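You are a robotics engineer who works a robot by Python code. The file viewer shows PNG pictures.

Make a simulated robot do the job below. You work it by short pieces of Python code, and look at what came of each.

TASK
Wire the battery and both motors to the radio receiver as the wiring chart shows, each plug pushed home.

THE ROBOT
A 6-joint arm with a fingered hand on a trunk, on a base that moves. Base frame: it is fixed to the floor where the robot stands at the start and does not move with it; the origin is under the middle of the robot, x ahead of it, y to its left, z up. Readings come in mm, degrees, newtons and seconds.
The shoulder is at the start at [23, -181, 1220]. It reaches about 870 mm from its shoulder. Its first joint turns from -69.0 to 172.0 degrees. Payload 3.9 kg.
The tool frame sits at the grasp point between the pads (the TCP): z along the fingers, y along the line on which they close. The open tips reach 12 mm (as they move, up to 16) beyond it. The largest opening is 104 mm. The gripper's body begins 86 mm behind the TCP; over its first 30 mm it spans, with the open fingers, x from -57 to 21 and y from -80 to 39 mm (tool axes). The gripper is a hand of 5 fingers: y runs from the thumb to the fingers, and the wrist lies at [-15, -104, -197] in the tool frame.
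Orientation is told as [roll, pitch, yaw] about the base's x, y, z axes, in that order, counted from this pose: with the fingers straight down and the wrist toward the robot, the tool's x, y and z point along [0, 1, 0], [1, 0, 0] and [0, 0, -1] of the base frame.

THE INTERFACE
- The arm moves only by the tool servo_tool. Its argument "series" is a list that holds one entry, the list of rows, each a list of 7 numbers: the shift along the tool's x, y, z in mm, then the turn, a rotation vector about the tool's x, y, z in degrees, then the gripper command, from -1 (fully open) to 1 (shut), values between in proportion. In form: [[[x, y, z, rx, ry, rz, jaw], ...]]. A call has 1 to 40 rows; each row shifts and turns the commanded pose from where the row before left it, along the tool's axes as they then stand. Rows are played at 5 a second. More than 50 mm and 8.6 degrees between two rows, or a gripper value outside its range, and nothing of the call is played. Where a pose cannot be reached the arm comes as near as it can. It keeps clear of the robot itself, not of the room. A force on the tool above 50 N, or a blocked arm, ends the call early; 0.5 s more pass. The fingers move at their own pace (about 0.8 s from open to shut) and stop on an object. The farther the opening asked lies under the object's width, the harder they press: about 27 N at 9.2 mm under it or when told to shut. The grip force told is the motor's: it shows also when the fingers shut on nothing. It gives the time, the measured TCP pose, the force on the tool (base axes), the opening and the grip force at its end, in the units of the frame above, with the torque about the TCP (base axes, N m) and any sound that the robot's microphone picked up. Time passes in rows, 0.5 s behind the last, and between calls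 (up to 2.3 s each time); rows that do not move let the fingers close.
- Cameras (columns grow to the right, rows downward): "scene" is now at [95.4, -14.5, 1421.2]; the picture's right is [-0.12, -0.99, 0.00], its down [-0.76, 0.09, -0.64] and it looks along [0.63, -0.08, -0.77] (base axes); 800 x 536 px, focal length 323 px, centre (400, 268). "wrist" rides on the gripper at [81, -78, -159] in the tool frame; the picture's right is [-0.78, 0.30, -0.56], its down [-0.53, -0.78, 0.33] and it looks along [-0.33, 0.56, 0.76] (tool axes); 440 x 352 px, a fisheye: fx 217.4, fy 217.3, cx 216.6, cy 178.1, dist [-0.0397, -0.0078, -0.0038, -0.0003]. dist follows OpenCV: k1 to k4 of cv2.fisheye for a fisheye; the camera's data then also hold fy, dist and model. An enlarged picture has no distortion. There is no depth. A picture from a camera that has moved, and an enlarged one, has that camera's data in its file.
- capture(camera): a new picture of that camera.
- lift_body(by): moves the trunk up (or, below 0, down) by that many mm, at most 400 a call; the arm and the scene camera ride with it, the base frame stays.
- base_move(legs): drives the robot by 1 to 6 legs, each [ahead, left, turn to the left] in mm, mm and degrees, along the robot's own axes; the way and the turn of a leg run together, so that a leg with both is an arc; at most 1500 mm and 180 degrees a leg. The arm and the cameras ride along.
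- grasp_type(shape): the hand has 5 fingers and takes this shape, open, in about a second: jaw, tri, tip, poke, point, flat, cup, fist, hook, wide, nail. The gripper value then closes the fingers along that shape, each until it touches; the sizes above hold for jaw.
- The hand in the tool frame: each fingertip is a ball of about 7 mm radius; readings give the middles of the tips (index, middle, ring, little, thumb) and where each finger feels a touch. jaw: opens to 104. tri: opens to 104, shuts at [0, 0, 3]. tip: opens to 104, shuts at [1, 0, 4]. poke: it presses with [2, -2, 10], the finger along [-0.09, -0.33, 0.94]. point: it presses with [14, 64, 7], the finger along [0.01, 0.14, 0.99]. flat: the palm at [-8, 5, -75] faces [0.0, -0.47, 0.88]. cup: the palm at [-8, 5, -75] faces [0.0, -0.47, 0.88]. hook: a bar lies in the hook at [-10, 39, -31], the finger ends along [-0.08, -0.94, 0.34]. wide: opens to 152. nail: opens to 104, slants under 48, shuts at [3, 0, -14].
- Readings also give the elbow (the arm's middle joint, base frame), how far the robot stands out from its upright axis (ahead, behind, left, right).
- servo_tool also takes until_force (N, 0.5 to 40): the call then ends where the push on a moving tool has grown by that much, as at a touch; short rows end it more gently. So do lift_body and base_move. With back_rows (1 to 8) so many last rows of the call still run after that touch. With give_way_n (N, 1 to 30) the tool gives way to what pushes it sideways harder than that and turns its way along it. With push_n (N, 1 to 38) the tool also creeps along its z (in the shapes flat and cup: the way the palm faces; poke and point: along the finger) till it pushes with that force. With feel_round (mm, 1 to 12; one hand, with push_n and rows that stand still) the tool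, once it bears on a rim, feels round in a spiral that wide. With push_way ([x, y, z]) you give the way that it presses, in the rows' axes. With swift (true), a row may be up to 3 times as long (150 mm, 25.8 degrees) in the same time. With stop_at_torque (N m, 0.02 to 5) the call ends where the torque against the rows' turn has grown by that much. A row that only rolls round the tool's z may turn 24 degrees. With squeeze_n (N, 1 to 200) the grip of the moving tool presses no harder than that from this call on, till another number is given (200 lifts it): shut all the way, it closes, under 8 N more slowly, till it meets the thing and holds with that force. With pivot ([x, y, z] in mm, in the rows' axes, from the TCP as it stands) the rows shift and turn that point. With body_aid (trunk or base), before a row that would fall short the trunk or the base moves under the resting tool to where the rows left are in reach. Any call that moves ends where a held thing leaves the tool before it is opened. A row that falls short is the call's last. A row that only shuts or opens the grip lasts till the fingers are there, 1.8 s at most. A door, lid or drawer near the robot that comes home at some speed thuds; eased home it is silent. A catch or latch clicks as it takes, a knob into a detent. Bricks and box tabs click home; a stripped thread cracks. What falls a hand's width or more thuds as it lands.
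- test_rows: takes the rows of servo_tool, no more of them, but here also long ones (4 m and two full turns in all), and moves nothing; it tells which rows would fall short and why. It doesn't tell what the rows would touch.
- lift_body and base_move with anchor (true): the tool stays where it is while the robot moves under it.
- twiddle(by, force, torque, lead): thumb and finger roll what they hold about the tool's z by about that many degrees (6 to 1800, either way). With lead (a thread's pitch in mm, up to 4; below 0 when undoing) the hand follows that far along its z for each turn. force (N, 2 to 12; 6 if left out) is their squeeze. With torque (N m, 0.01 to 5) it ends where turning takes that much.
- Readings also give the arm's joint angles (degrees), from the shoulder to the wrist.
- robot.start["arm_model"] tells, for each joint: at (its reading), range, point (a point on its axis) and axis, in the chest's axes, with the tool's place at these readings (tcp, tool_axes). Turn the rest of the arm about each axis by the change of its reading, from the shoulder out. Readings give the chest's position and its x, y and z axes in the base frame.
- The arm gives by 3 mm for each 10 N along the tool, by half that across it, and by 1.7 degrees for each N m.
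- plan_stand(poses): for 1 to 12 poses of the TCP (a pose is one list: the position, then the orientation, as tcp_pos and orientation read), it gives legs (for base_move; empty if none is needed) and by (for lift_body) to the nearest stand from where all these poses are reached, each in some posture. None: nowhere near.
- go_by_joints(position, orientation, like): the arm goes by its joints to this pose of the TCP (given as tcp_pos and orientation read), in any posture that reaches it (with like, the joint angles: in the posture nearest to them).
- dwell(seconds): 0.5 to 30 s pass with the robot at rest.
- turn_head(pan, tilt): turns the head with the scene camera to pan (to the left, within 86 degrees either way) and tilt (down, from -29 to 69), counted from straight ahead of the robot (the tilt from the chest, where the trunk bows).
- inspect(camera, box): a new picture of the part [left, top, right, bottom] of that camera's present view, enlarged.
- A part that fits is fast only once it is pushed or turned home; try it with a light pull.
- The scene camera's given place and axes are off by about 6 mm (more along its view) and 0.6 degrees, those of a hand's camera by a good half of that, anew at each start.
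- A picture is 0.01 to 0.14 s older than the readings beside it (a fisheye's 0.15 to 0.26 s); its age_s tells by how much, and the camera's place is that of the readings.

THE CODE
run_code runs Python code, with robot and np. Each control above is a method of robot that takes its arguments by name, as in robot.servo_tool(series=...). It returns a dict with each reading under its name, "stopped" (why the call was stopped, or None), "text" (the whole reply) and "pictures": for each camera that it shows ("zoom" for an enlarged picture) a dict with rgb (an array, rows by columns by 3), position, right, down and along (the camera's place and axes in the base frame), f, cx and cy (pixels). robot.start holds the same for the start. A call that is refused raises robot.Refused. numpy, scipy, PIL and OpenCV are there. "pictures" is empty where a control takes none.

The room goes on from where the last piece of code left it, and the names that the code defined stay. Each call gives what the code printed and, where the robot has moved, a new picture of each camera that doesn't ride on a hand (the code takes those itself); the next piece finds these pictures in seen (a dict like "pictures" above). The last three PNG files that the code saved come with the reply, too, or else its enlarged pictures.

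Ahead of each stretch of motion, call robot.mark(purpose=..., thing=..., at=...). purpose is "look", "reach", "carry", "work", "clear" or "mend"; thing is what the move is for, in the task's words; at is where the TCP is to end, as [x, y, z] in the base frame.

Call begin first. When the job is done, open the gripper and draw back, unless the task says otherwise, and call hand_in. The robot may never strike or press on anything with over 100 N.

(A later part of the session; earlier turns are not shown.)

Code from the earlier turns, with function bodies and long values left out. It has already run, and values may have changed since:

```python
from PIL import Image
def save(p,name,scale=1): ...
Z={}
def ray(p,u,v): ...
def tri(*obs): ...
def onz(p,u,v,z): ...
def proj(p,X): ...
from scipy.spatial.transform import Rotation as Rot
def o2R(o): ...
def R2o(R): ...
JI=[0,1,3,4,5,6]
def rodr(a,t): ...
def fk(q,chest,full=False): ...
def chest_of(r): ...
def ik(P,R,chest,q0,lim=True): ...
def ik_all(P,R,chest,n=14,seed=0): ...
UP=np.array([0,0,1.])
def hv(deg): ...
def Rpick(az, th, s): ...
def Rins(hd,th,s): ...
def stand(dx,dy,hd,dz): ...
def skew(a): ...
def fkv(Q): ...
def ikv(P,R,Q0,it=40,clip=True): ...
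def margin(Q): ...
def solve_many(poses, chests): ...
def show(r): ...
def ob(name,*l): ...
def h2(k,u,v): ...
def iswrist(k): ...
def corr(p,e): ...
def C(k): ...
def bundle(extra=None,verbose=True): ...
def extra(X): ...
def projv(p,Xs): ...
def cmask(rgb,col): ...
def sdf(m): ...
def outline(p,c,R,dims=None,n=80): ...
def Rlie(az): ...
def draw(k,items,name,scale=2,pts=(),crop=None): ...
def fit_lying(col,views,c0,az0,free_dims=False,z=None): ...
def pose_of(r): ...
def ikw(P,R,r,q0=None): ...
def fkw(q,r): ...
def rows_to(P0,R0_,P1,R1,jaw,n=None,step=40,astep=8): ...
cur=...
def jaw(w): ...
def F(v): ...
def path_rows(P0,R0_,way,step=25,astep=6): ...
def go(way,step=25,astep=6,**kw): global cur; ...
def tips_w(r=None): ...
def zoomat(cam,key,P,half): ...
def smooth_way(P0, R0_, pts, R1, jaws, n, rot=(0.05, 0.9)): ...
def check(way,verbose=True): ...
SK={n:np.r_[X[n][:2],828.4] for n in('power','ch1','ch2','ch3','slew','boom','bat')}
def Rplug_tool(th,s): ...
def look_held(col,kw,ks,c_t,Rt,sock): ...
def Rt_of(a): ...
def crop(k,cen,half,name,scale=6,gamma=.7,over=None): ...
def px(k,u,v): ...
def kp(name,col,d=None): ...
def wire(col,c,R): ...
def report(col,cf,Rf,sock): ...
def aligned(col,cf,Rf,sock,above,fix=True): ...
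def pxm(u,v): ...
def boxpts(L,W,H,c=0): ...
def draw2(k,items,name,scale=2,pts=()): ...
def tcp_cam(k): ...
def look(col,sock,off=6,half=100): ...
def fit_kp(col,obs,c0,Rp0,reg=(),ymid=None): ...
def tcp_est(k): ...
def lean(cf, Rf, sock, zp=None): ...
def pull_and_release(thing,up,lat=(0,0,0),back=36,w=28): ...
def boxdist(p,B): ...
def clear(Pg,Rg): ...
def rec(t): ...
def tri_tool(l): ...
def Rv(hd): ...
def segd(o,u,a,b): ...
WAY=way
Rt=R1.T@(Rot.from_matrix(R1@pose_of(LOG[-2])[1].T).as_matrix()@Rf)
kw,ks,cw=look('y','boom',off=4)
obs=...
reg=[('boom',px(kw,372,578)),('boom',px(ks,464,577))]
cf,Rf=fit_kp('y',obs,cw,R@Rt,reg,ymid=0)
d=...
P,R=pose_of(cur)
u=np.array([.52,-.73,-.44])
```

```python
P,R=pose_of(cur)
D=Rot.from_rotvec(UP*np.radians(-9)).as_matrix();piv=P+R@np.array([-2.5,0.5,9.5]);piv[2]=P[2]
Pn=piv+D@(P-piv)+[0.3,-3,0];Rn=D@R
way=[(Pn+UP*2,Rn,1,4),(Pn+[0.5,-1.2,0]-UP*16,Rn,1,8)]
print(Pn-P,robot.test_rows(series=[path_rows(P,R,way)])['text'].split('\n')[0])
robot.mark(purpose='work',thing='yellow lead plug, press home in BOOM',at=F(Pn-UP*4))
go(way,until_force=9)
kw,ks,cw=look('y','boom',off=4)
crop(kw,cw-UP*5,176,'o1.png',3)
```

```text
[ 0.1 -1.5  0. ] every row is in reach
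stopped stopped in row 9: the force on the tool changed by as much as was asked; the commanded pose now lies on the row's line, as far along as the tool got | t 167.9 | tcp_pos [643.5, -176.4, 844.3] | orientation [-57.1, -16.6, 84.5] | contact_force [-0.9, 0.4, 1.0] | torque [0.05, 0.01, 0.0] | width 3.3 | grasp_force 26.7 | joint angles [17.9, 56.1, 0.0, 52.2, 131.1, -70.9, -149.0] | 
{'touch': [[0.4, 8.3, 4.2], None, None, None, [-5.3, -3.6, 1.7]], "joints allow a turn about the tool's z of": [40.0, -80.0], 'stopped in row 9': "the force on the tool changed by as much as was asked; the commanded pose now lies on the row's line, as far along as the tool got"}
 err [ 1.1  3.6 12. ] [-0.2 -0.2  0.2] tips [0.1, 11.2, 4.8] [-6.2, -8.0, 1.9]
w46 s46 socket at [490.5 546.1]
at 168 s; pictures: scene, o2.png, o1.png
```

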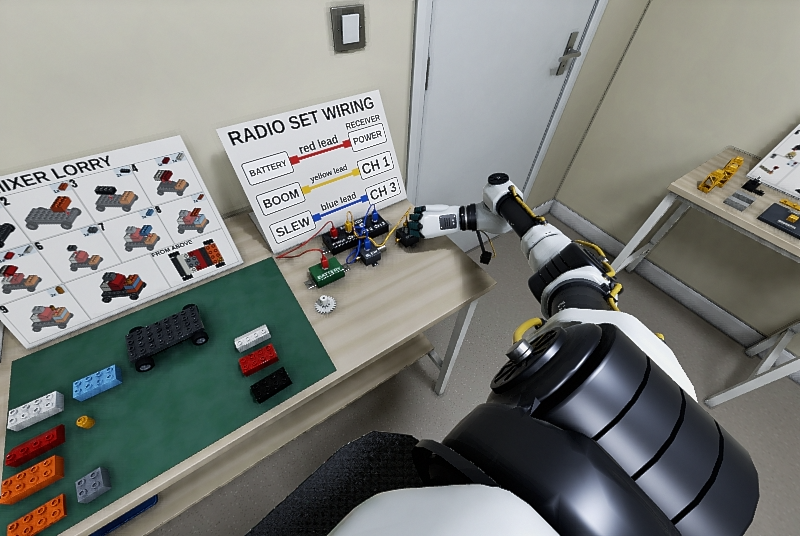

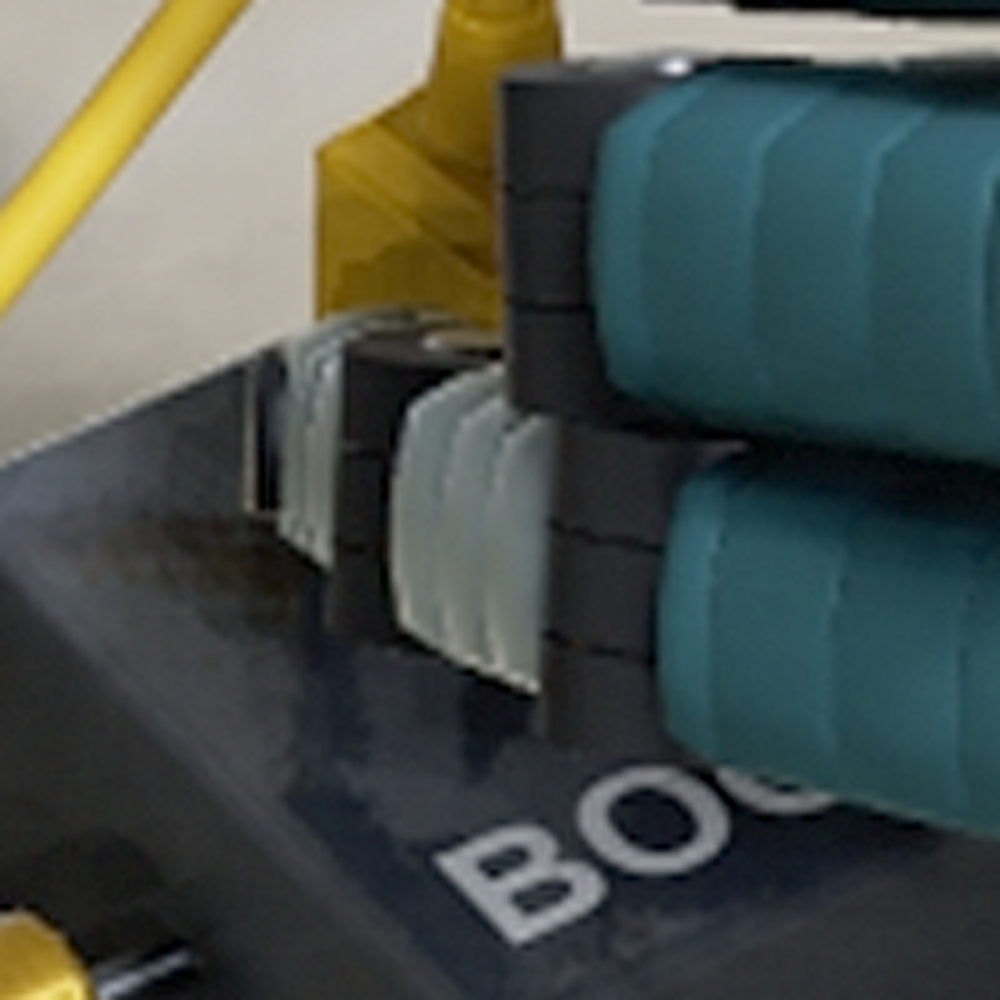

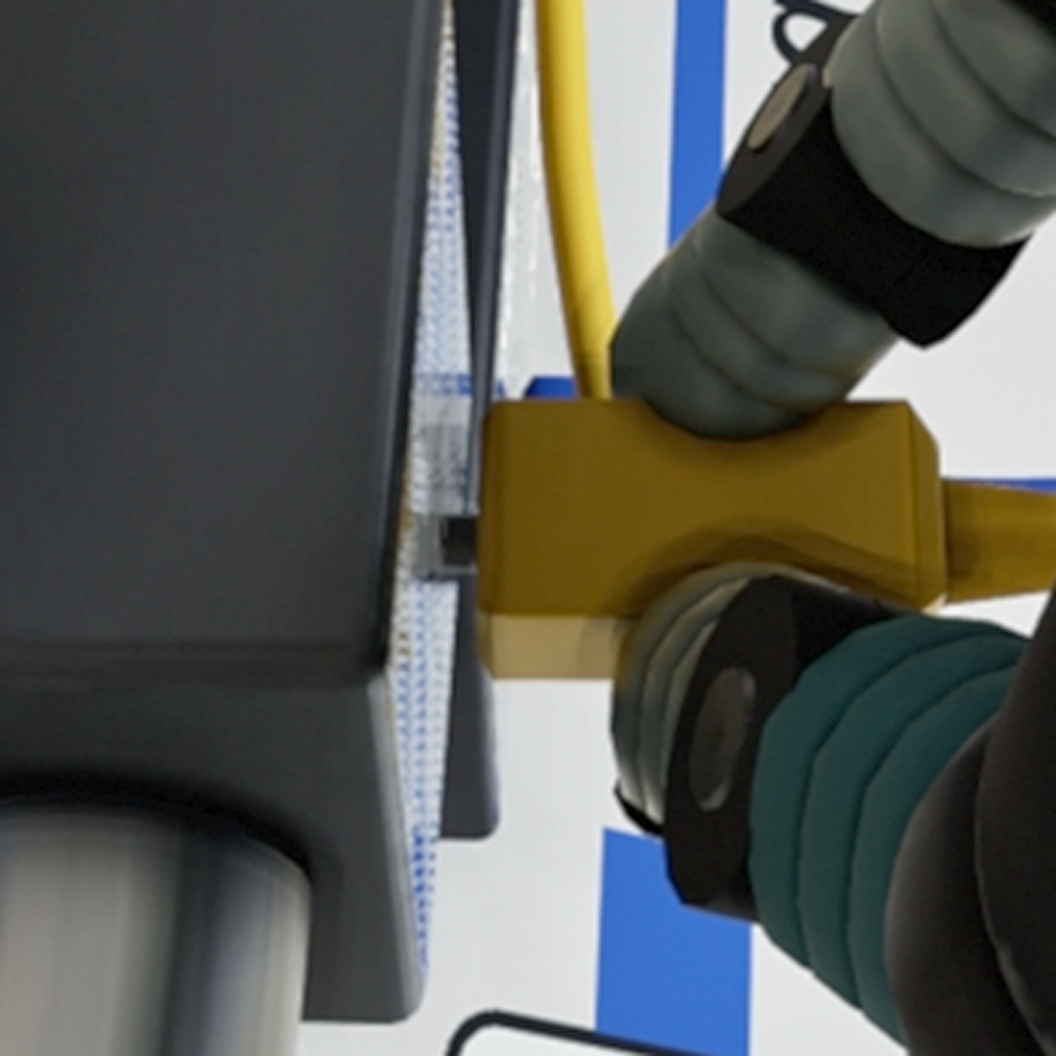

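```python
P,R=pose_of(cur)
way=[(P+[1,-1.5,0]-UP*22,R,1,10)]
print(robot.test_rows(series=[path_rows(P,R,way)])['text'].split('\n')[0])
robot.mark(purpose='work',thing='yellow lead plug, press home in BOOM',at=F(P-UP*3))
go(way,until_force=21)
kw,ks,cw=look('y','boom',off=4)
crop(kw,cw-UP*5,176,'o1.png',3);print(cur.get('heard'))
```

```text
every row is in reach
stopped stopped in row 10: the force on the tool changed by as much as was asked; the commanded pose now lies on the row's line, as far along as the tool got | t 170.8 | tcp_pos [643.2, -177.2, 836.8] | orientation [-58.0, -17.0, 84.9] | contact_force [-3.5, 1.2, 5.7] | torque [0.16, -0.01, 0.03] | width 3.3 | grasp_force 26.8 | joint angles [20.6, 54.4, 0.0, 47.6, 130.0, -73.6, -151.7] | 
{'touch': [[-0.3, 8.9, 4.0], None, None, None, [-9.1, -1.9, 0.9]], "joints allow a turn about the tool's z of": [40.0, -70.0], 'heard': 'snap', 'stopped in row 10': "the force on the tool changed by as much as was asked; the commanded pose now lies on the row's line, as far along as the tool got"}
 err [-1.3  0.7 14.5] [ 0.3 -0.9  0.1] tips [1.5, 12.0, 4.8] [-9.8, -5.6, 0.1]
w47 s47 socket at [485.8 444.4]
snap
at 171 s; pictures: scene, o2.png, o1.png
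```

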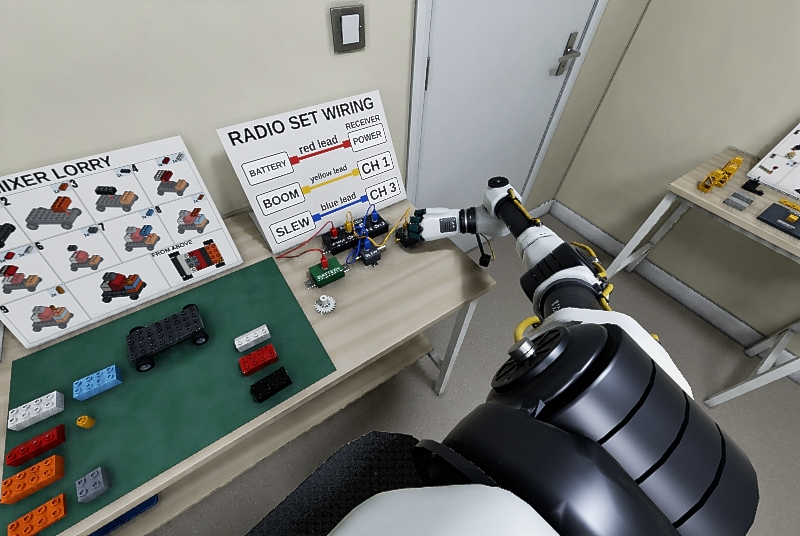

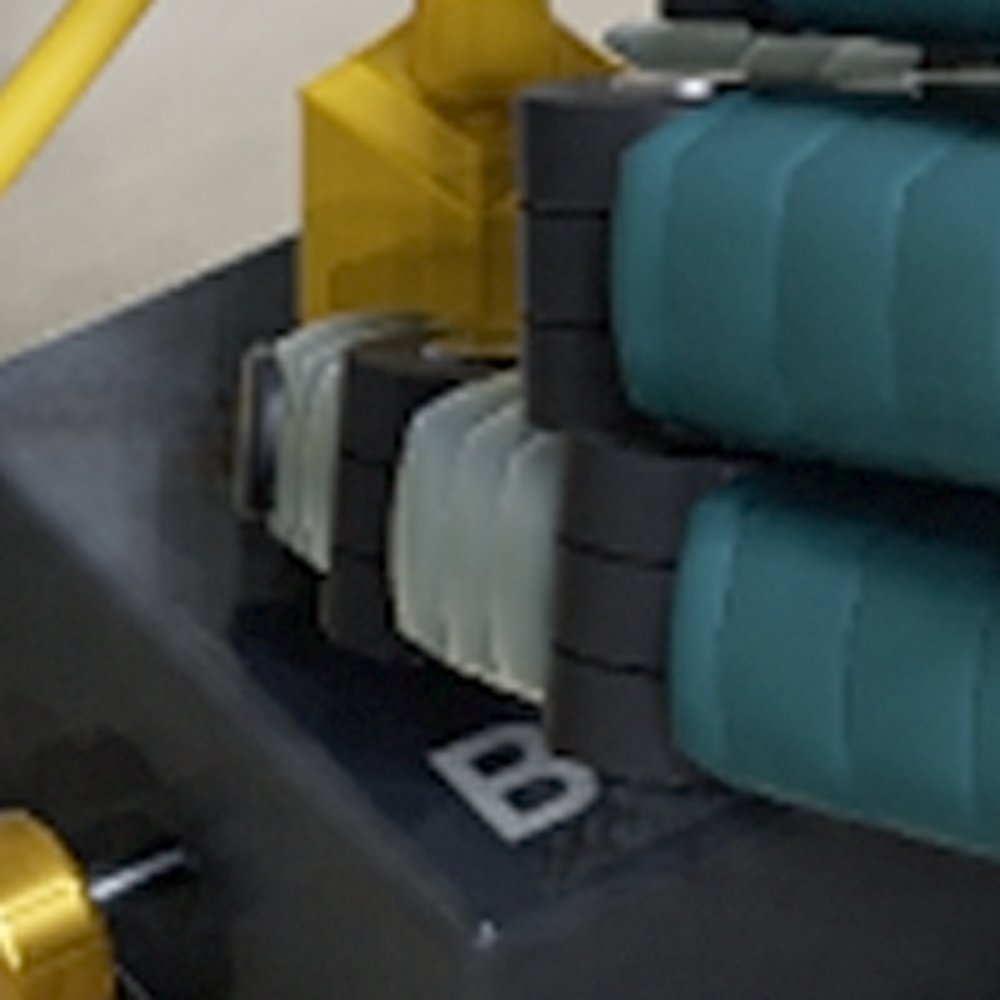

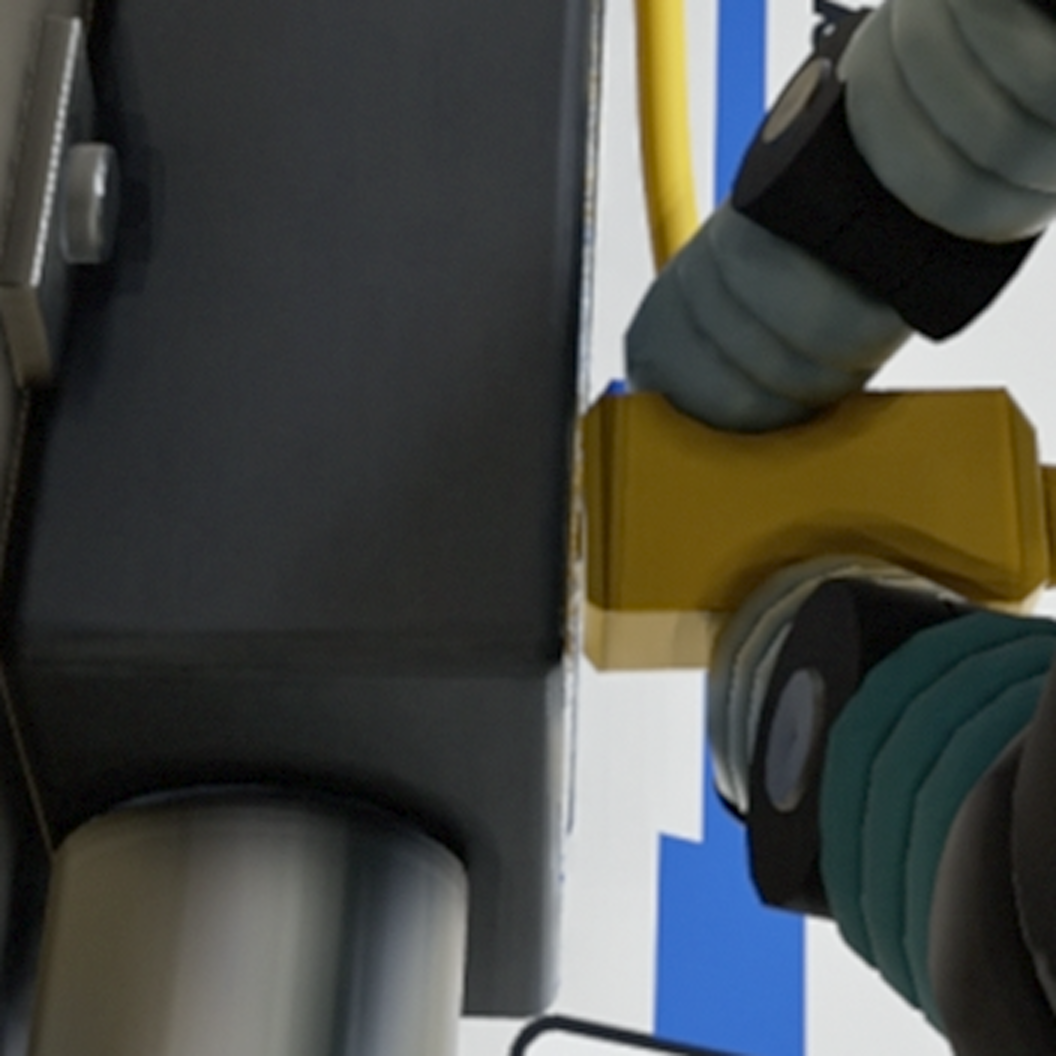

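```python
zoomat('scene','sq6',np.array([655,-165,865.]),30);Image.fromarray((255*(Z['sq6']['rgb']/255.)**.7).astype(np.uint8)).resize((1200,804),Image.BICUBIC).save('o2.png')
Z['wq6']=robot.capture(camera='wrist')['pictures']['wrist'];Image.fromarray((255*(Z['wq6']['rgb']/255.)**.7).astype(np.uint8)).resize((1100,880),Image.BICUBIC).save('o1.png')
print(cur['fingertips'])
```

```text
[[1.5, 12.0, 4.8], [-8.7, -2.6, -59.4], [-25.1, -3.7, -65.9], [-37.5, -5.0, -71.2], [-9.8, -5.6, 0.1]]
at 171 s; pictures: o2.png, o1.png
```

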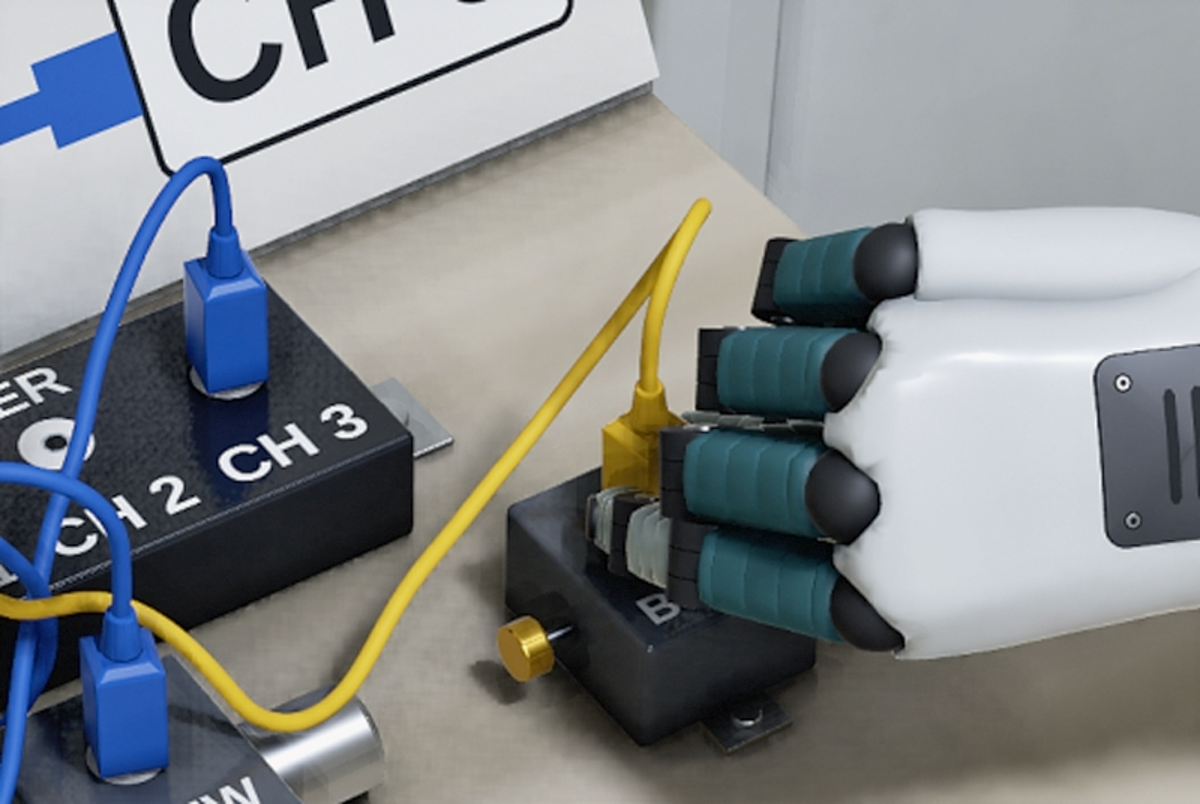

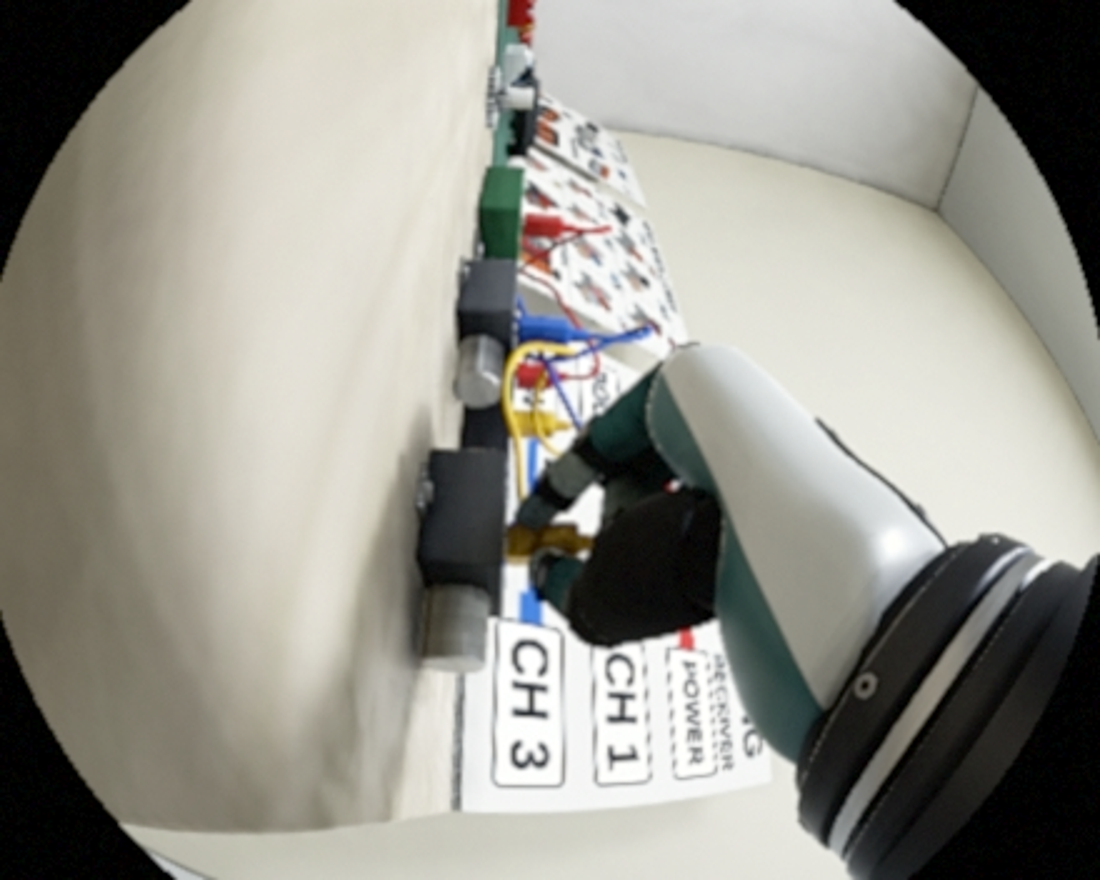

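```python
P,R=pose_of(cur)
robot.mark(purpose='work',thing='yellow lead plug in BOOM, light pull',at=F(P+UP*6))
T=P+np.array([-1,.3,0])+UP*10
go([(T,R,1,4),(T,R,1,1)])
kw,ks,cw=look('y','boom',off=4)
crop(kw,cw-UP*0,176,'o1.png',3);print(cur.get('heard'))
```

```text
stopped None | t 172.0 | tcp_pos [643.1, -176.3, 841.0] | orientation [-56.7, -16.7, 84.0] | contact_force [-1.9, 0.9, -7.4] | torque [0.12, 0.02, 0.02] | width 3.0 | grasp_force 27.4 | joint angles [17.7, 55.8, 0.0, 52.2, 130.9, -70.6, -148.9] | 
{'touch': [[1.4, 6.1, 3.5], None, None, None, [-6.8, -3.4, 0.8]], "joints allow a turn about the tool's z of": [40.0, -70.0]}
 err [ 0.9  0.6 -5.8] [-0.2  1.3 -0.5] tips [1.2, 11.1, 4.6] [-9.0, -7.2, 0.7]
w48 s48 socket at [488.7 492.1]
None
at 172 s; pictures: scene, o2.png, o1.png
```

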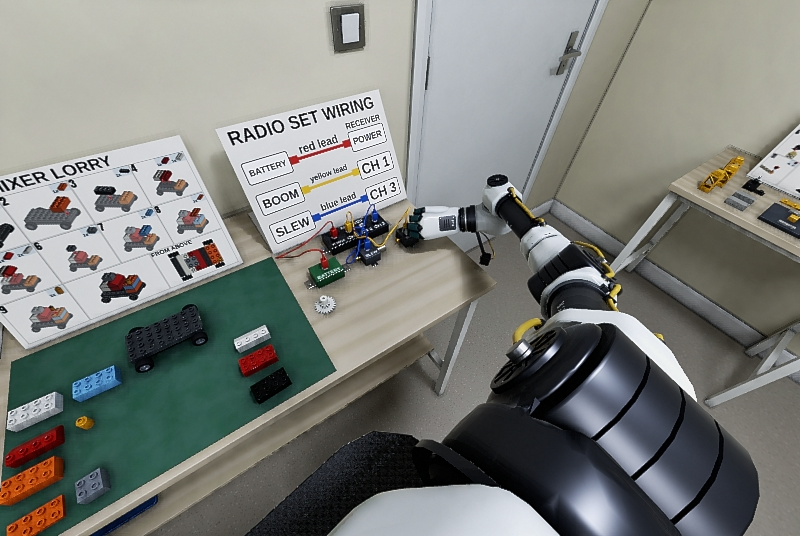

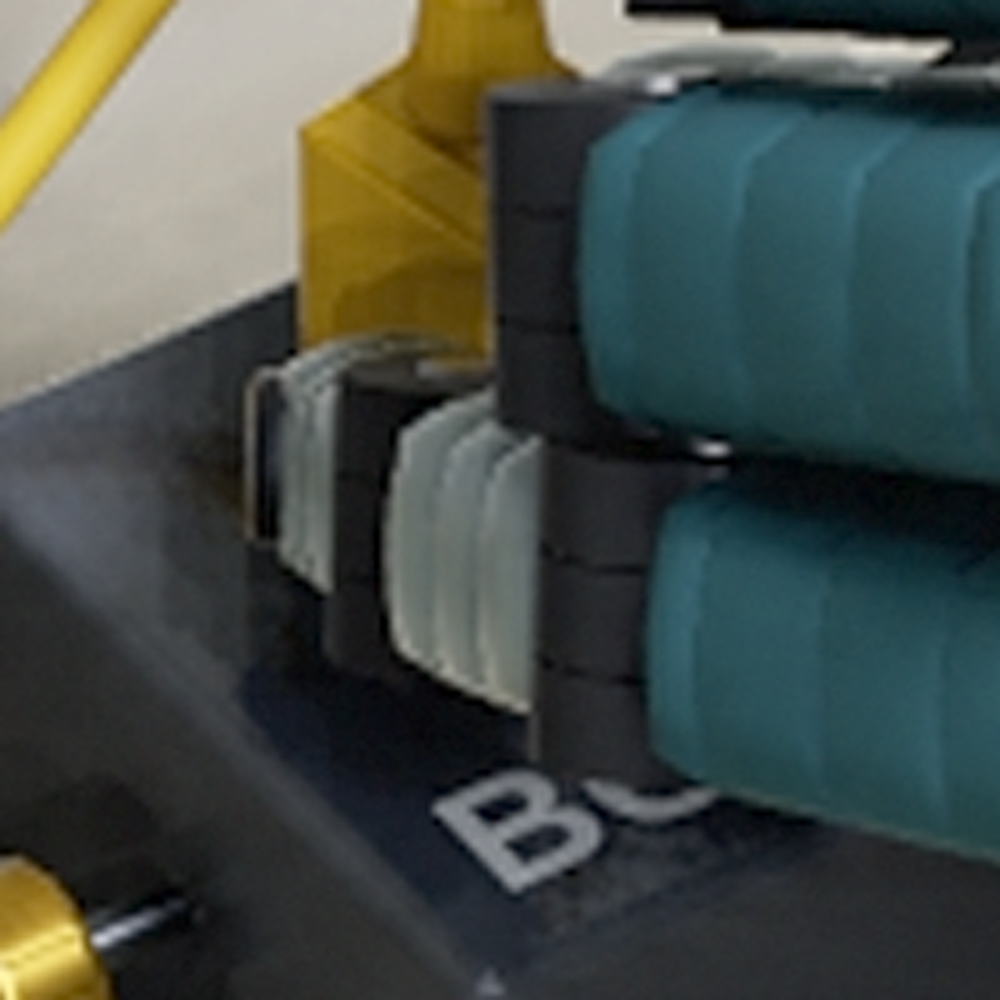

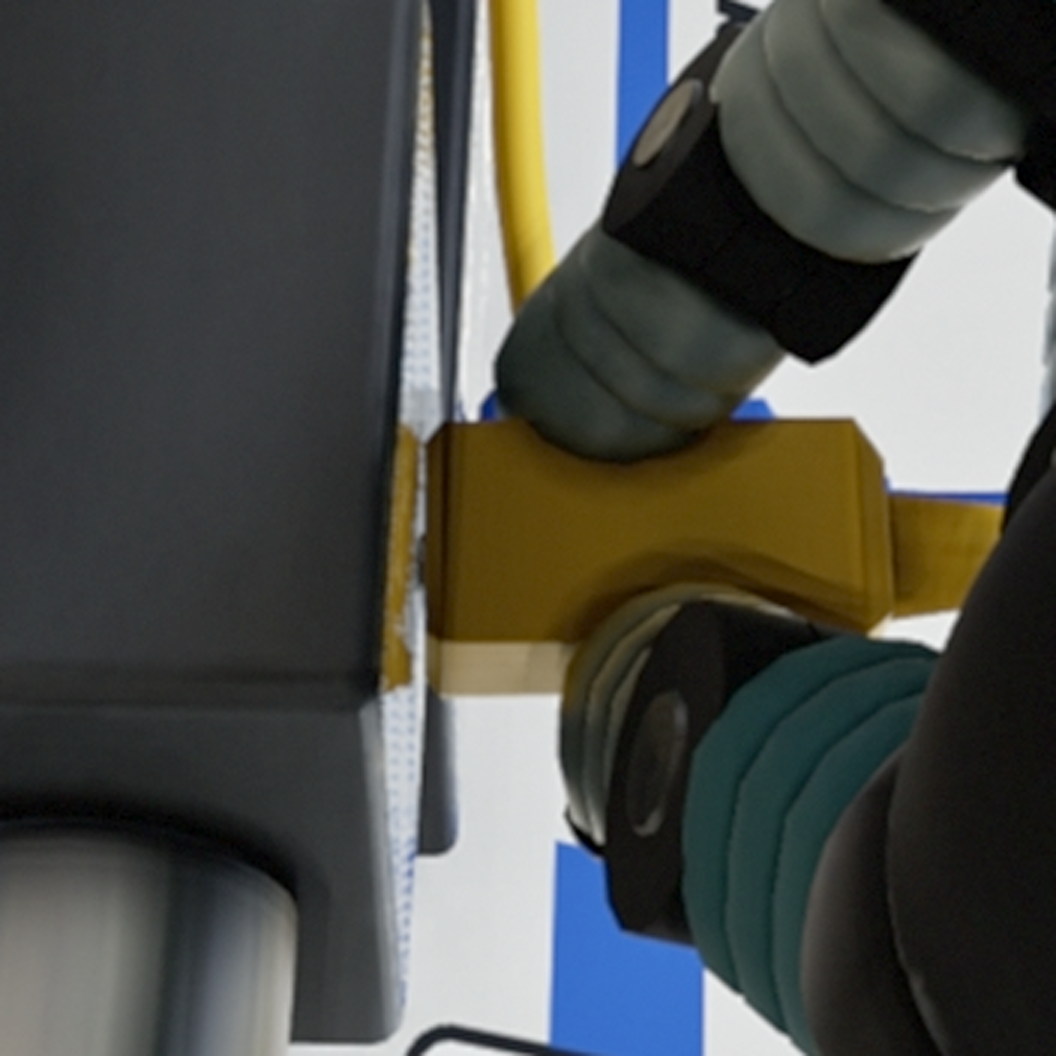

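```python
P,R=pose_of(cur)
Pe=np.array([520,-170,965.])
P0=P-UP*2
way=[(P0,R,1,1),(P0,R,jaw(27),2)]+smooth_way(P0,R,[P0-R[:,2]*30+UP*4,P0-R[:,2]*75+UP*14,Pe],R,lambda u:jaw(27+(70-27)*np.clip((u-.4)/.6,0,1)),10)
check(way)
rows=path_rows(P,R,way);t=robot.test_rows(series=[rows])['text'].split('\n')[0]
if t.startswith('every'):
    robot.mark(purpose='clear',thing='yellow lead plug in BOOM',at=F(Pe))
    go(way);print(cur.get('heard'))
    zoomat('scene','sq7',np.array([690,-50,835.]),52);Image.fromarray((255*(Z['sq7']['rgb']/255.)**.8).astype(np.uint8)).resize((1400,938),Image.BICUBIC).save('o2.png')
    zoomat('wrist','wq7',np.array([690,-80,835.]),70);Image.fromarray((255*(Z['wq7']['rgb']/255.)**.8).astype(np.uint8)).resize((1100,1100),Image.BICUBIC).rotate(90).save('o1.png')
```

```text
[[ 643. -176.  839.   19.   55.   50.  130.  -72. -149.    0.  802.]
 [ 643. -176.  839.   19.   55.   50.  130.  -72. -149.    0.  802.]
 [ 636. -177.  845.   16.   57.   53.  133.  -70. -149.    0.  807.]
 [ 626. -178.  852.   12.   60.   57.  137.  -68. -149.    0.  815.]
 [ 613. -179.  862.    6.   63.   60.  143.  -66. -150.    0.  825.]
 [ 599. -181.  874.    0.   68.   64.  151.  -64. -152.    0.  837.]
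 [ 583. -182.  889.   -8.   74.   66.  162.  -62. -157.    0.  852.]
 [ 567. -181.  905.  -19.   83.   67.  164.  -62. -164.   72.  868.]
 [ 552. -178.  923.  -35.   95.   60.  164.  -72. -172.  203.  886.]
 [ 539. -175.  940.  -35.   96.   64.  164.  -70. -171.  191.  903.]
 [ 528. -172.  954.  -35.   98.   64.  164.  -71. -169.  199.  917.]
 [ 520. -170.  965.  -11.   83.   63.  164.  -80. -157.   77.  928.]]
[ 520. -170.  965.  -11.   83.   63.  164.  -80. -157.   77.  928.]
max row 23.2 0.0 margin 0.0 max dq 25.0
would fall short: row 9, 10, 11, 12, 13 (row 9: joint 4 at its end (1 is at the shoulder); short by 18.0 mm and 0.0 degrees; the last pose is in reach with the trunk moved by 100.0 mm; with body_aid the robot looks for a place from which the rows are in reach)
at 172 s; pictures: scene
```

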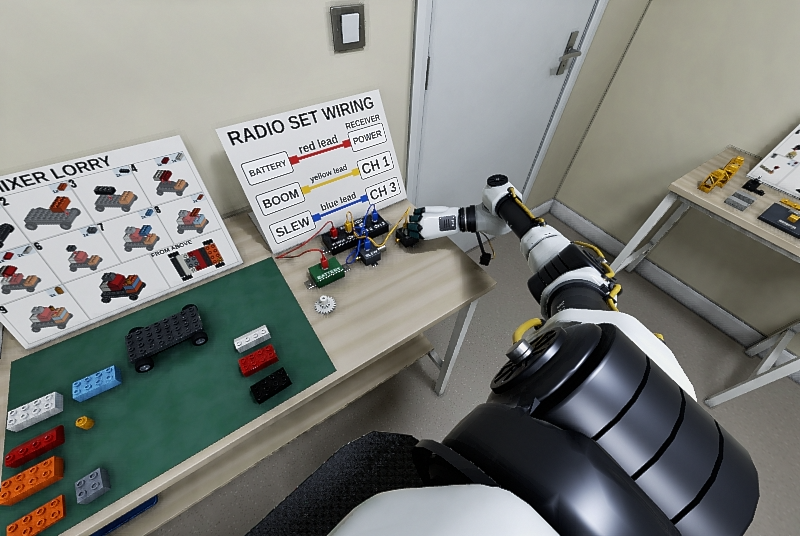

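```python
P,R=pose_of(cur)
Pe=np.array([550,-130,965.]);Re=WAY[16][1]
P0=P-UP*1.5
way=[(P0,R,1,1),(P0,R,jaw(27),2)]+smooth_way(P0,R,[P0-R[:,2]*28+UP*4,P0-R[:,2]*62+UP*20+[0,6,0],Pe],Re,lambda u:jaw(27+(70-27)*np.clip((u-.45)/.55,0,1)),12,rot=(.25,1))
check(way)
rows=path_rows(P,R,way);t=robot.test_rows(series=[rows])['text'].split('\n')[0]
if t.startswith('every'):
    robot.mark(purpose='clear',thing='yellow lead plug in BOOM',at=F(Pe))
    go(way);print(cur.get('heard'))
    zoomat('scene','sq7',np.array([690,-50,835.]),52);Image.fromarray((255*(Z['sq7']['rgb']/255.)**.8).astype(np.uint8)).resize((1400,938),Image.BICUBIC).save('o2.png')
    zoomat('wrist','wq7',np.array([690,-80,835.]),70);Image.fromarray((255*(Z['wq7']['rgb']/255.)**.8).astype(np.uint8)).resize((1100,1100),Image.BICUBIC).rotate(90).save('o1.png')
```

```text
[[ 643. -176.  840.   19.   55.   50.  130.  -72. -149.    0.  802.]
 [ 643. -176.  840.   19.   55.   50.  130.  -72. -149.    0.  802.]
 [ 638. -177.  844.   17.   57.   53.  132.  -71. -149.    0.  806.]
 [ 630. -177.  849.   13.   59.   55.  136.  -69. -149.    0.  812.]
 [ 621. -178.  857.   10.   61.   58.  140.  -68. -149.    0.  819.]
 [ 611. -178.  866.    6.   64.   62.  142.  -66. -146.    0.  837.]
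 [ 601. -178.  878.    2.   68.   65.  145.  -65. -143.    0.  857.]
 [ 591. -175.  891.   -3.   73.   69.  150.  -63. -142.    0.  879.]
 [ 582. -169.  905.   -9.   79.   72.  158.  -60. -141.    0.  902.]
 [ 574. -162.  919.  -17.   87.   74.  164.  -59. -144.   26.  925.]
 [ 566. -153.  934.  -26.   97.   72.  164.  -61. -148.  103.  947.]
 [ 559. -144.  946.  -11.   88.   78.  161.  -64. -132.   31.  968.]
 [ 554. -136.  957.  -21.   99.   82.  164.  -54. -135.   59.  986.]
 [ 550. -130.  965.  -17.   97.   85.  164.  -53. -125.   41. 1002.]]
[ 550. -130.  965.  -17.   97.   85.  164.  -53. -125.   41. 1002.]
max row 18.6 2.7 margin 0.0 max dq 16.0
would fall short: row 11, 12, 13, 14, 15 (row 11: joint 4 at its end (1 is at the shoulder); short by 6.0 mm and 1.0 degrees; the last pose is in reach with the trunk moved by 50.0 mm; with body_aid the robot looks for a place from which the rows are in reach)
at 172 s; pictures: scene
```

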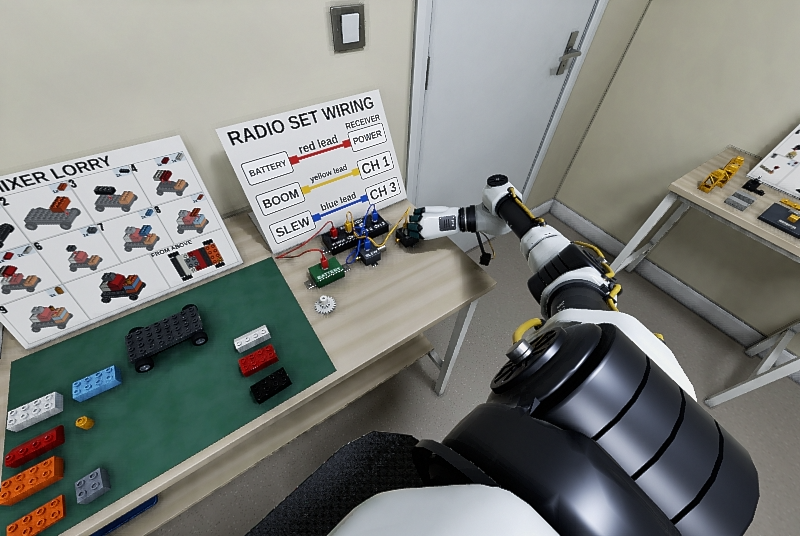

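```python
P,R=pose_of(cur);P0=P-UP*1.5;best=[]
for Pe in ([550,-130,960.],[560,-100,960.],[540,-100,940.],[560,-150,960.]):
  for nm,Re in [('w%d'%i,WAY[i][1]) for i in (8,10,12,14)]+[('h%d'%h,Rot.from_rotvec(UP*np.radians(h)).as_matrix()@R) for h in (25,35,45)]:
    Pe=np.array(Pe)
    way=[(P0,R,1,1),(P0,R,jaw(27),2)]+smooth_way(P0,R,[P0-R[:,2]*28+UP*4,P0-R[:,2]*62+UP*20+[0,8,0],Pe],Re,lambda u:jaw(27+(70-27)*np.clip((u-.45)/.55,0,1)),13,rot=(.25,1))
    q=np.array(cur['joint angles'])[JI];Q=[];E=0
    for w in way: q,e=ikw(np.array(w[0]),w[1],cur,q);Q.append(q);E=max(E,e)
    Q=np.array(Q);best.append((margin(Q).min().round(0),round(float(E),1),np.abs(np.diff(Q,axis=0)).sum().round(0),nm,Pe,Q[-1].round(0),np.degrees(Rot.from_matrix(Re@R.T).magnitude()).round(0),way))
best.sort(key=lambda b:(-b[0],b[2]))
for b in best[:12]: print(b[:-1])
```

```text
(np.float64(23.0), 0.0, np.float64(255.0), 'w8', array([ 550., -130.,  960.]), array([ 13.,  75.,  81., 121., -83., -62.]), np.float64(64.0))
(np.float64(23.0), 0.0, np.float64(262.0), 'w8', array([ 560., -150.,  960.]), array([ 23.,  69.,  74., 113., -91., -62.]), np.float64(64.0))
(np.float64(22.0), 0.0, np.float64(232.0), 'w10', array([ 560., -150.,  960.]), array([ 12.,  76.,  78., 125., -80., -75.]), np.float64(54.0))
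(np.float64(21.0), 0.0, np.float64(282.0), 'w8', array([ 560., -100.,  960.]), array([ 12.,  74.,  87., 120., -79., -58.]), np.float64(64.0))
(np.float64(18.0), 0.0, np.float64(113.0), 'h35', array([ 560., -100.,  960.]), array([  13.,   69.,   68.,  142.,  -97., -145.]), np.float64(35.0))
(np.float64(17.0), 0.0, np.float64(268.0), 'w8', array([ 540., -100.,  940.]), array([  1.,  81.,  88., 129., -71., -64.]), np.float64(64.0))
(np.float64(16.0), 0.0, np.float64(114.0), 'h35', array([ 540., -100.,  940.]), array([   6.,   71.,   69.,  146.,  -95., -150.]), np.float64(35.0))
(np.float64(15.0), 0.0, np.float64(102.0), 'h25', array([ 560., -150.,  960.]), array([  10.,   73.,   62.,  147.,  -92., -148.]), np.float64(25.0))
(np.float64(12.0), 0.0, np.float64(212.0), 'w12', array([ 560., -150.,  960.]), array([ -1.,  86.,  80., 141., -69., -92.]), np.float64(44.0))
(np.float64(12.0), 0.0, np.float64(247.0), 'w10', array([ 550., -130.,  960.]), array([  0.,  86.,  83., 137., -70., -79.]), np.float64(54.0))
(np.float64(11.0), 0.0, np.float64(108.0), 'h35', array([ 550., -130.,  960.]), array([  18.,   68.,   60.,  139., -104., -147.]), np.float64(35.0))
(np.float64(8.0), 0.0, np.float64(285.0), 'w10', array([ 560., -100.,  960.]), array([  0.,  85.,  90., 134., -65., -74.]), np.float64(54.0))
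at 172 s; pictures: none, as the robot has not moved
```

```python
b=[b for b in best if b[3]=='h25' and b[4][1]==-150][0];way=b[-1];Pe=b[4]
check(way)
rows=path_rows(P,R,way);t=robot.test_rows(series=[rows])['text'].split('\n')[0]
if t.startswith('every'):
    robot.mark(purpose='clear',thing='yellow lead plug in BOOM',at=F(Pe))
    go(way);print(cur.get('heard'))
    zoomat('scene','sq7',np.array([690,-40,835.]),52);Image.fromarray((255*(Z['sq7']['rgb']/255.)**.8).astype(np.uint8)).resize((1400,938),Image.BICUBIC).save('o2.png')
    zoomat('wrist','wq7',np.array([690,-80,835.]),70);Image.fromarray((255*(Z['wq7']['rgb']/255.)**.8).astype(np.uint8)).resize((1100,1100),Image.BICUBIC).rotate(90).save('o1.png')
```

```text
[[ 643. -176.  840.   19.   55.   50.  130.  -72. -149.    0.  802.]
 [ 643. -176.  840.   19.   55.   50.  130.  -72. -149.    0.  802.]
 [ 638. -177.  843.   17.   56.   52.  132.  -71. -149.    0.  806.]
 [ 632. -178.  848.   14.   58.   54.  135.  -70. -149.    0.  810.]
 [ 625. -178.  854.   11.   60.   57.  138.  -68. -149.    0.  816.]
 [ 616. -178.  861.   10.   62.   57.  140.  -70. -150.    0.  824.]
 [ 607. -177.  870.   10.   63.   57.  141.  -73. -150.    0.  833.]
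 [ 599. -175.  881.    9.   65.   58.  142.  -76. -150.    0.  843.]
 [ 590. -172.  893.    8.   67.   59.  144.  -78. -151.    0.  855.]
 [ 583. -169.  905.    7.   69.   60.  146.  -80. -151.    0.  868.]
 [ 577. -165.  918.    6.   71.   61.  148.  -82. -150.    0.  881.]
 [ 571. -160.  931.    6.   72.   62.  149.  -84. -150.    0.  894.]
 [ 567. -156.  943.    6.   73.   62.  149.  -86. -150.    0.  905.]
 [ 563. -153.  953.    7.   73.   62.  149.  -89. -149.    0.  915.]
 [ 560. -150.  960.   10.   73.   62.  147.  -92. -148.    0.  923.]]
[ 560. -150.  960.   10.   73.   62.  147.  -92. -148.    0.  923.]
max row 15.2 2.6 margin 15.0 max dq 3.0
every row is in reach
stopped None | t 177.0 | tcp_pos [559.7, -149.8, 959.4] | orientation [-57.0, -16.5, 109.1] | contact_force [-0.3, 0.0, 0.4] | torque [0.02, 0.0, 0.01] | width 68.1 | grasp_force 0.0 | joint angles [8.3, 73.9, 0.0, 63.4, 148.6, -91.0, -148.7] | 
{"joints allow a turn about the tool's z of": [20.0, -40.0]}
 err [-0.3  0.2 -0.6] [-0.1 -0.3  0. ] tips [0.6, 42.6, 3.6] [0.1, -43.2, 2.7]
None
at 177 s; pictures: scene, o2.png, o1.png
```

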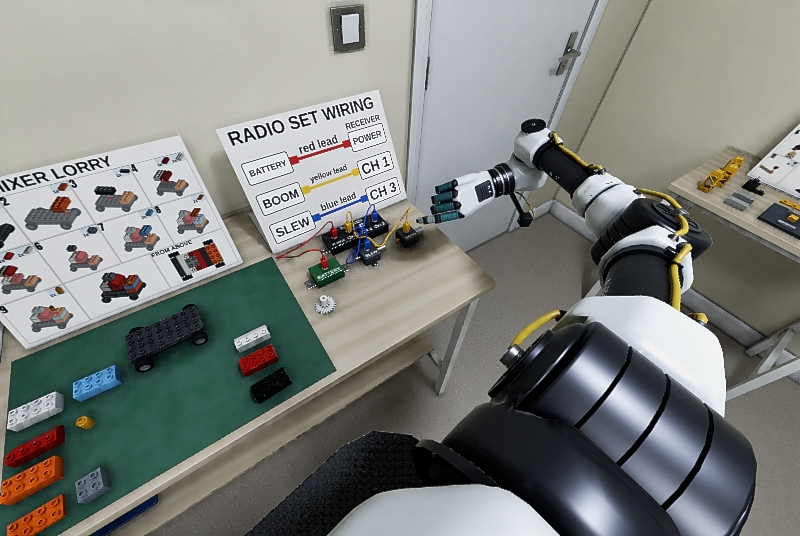

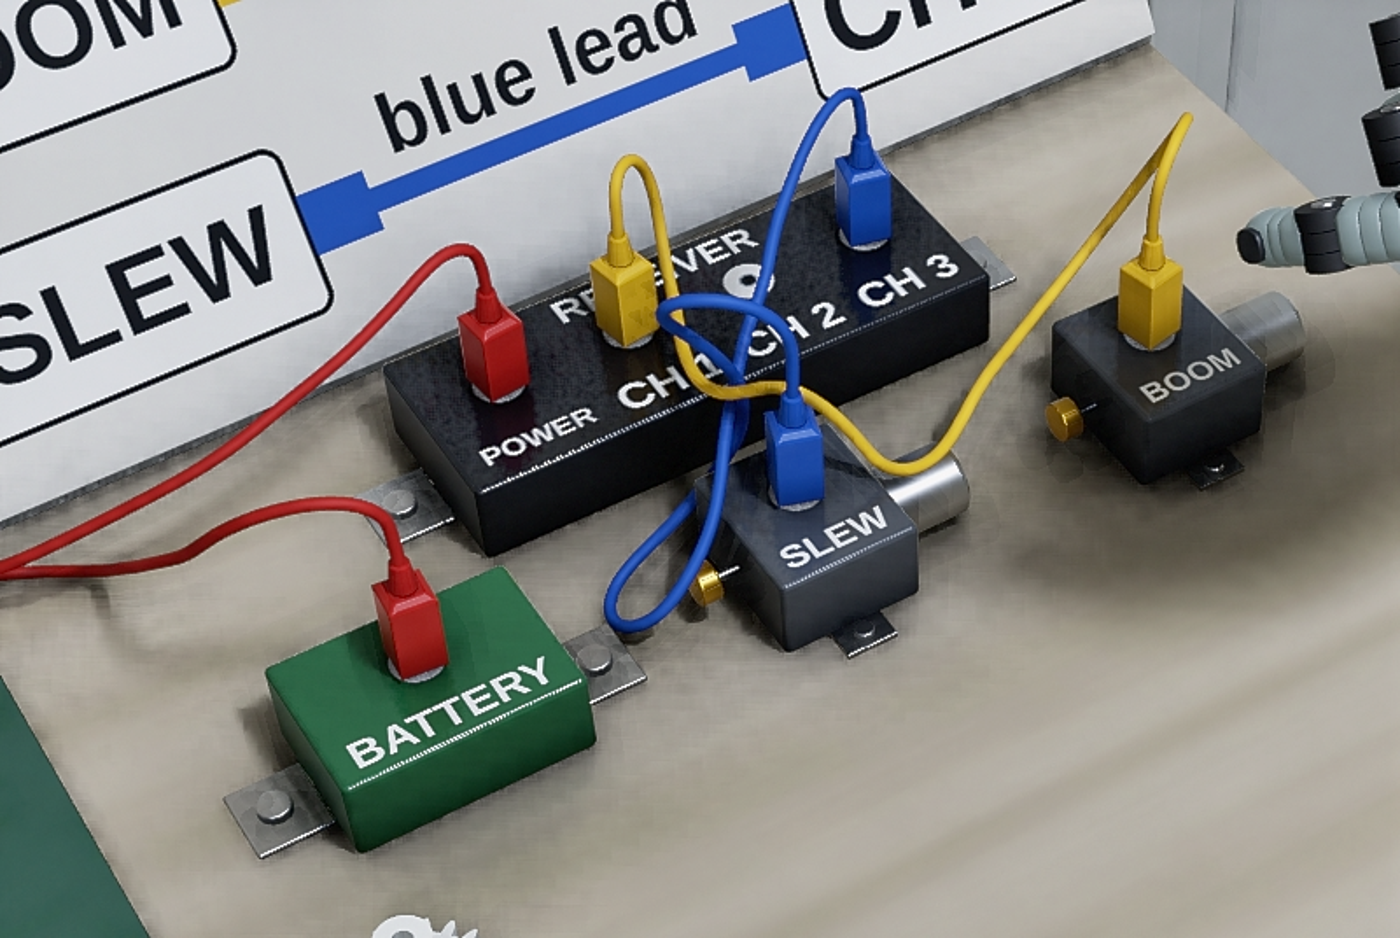

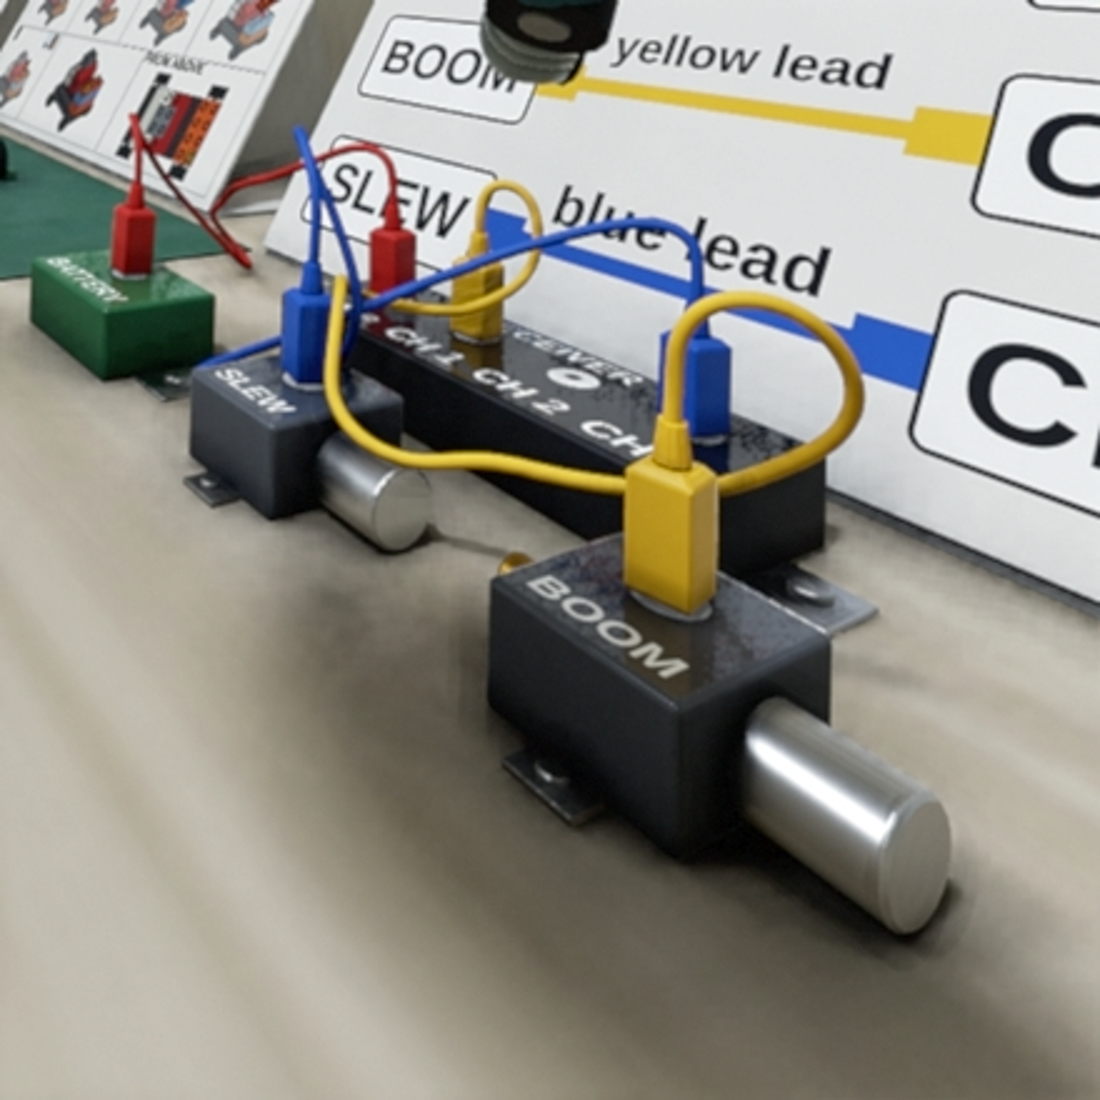

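```python
tiles=[]
for s in ('power','ch1','ch3','bat','slew','boom'):
    zoomat('scene','f'+s,SK[s]+UP*12,22);crop('f'+s,SK[s]+UP*12,100,'t.png',2,gamma=.75,over=[(np.array([SK[s]+[9*np.cos(a),9*np.sin(a),26.0] for a in np.linspace(0,6.3,30)]),(0,255,0))]);tiles.append(np.array(Image.open('t.png').resize((400,400))))
t2=[]
for s in ('power','ch1','ch3','bat','slew','boom'):
    zoomat('wrist','g'+s,SK[s]+UP*12,22);dist=np.linalg.norm(C('g'+s)['position']-SK[s]);h=int(24*C('g'+s)['f']/dist)
    crop('g'+s,SK[s]+UP*12,h,'t.png',2,gamma=.75);t2.append(np.array(Image.open('t.png').resize((400,400),Image.BICUBIC).rotate(90)))
zoomat('scene','fg',SK['gear'],22);crop('fg',SK['gear'],130,'o3.png',2,over=[(np.array([SK['gear']+[3*np.cos(a),3*np.sin(a),0] for a in np.linspace(0,6.3,20)]),(255,0,0))])
Image.fromarray(np.vstack([np.hstack(tiles[:3]),np.hstack(tiles[3:])])).save('o1.png')
Image.fromarray(np.vstack([np.hstack(t2[:3]),np.hstack(t2[3:])])).save('o2.png')
```

```text
at 177 s; pictures: o3.png, o1.png, o2.png
```

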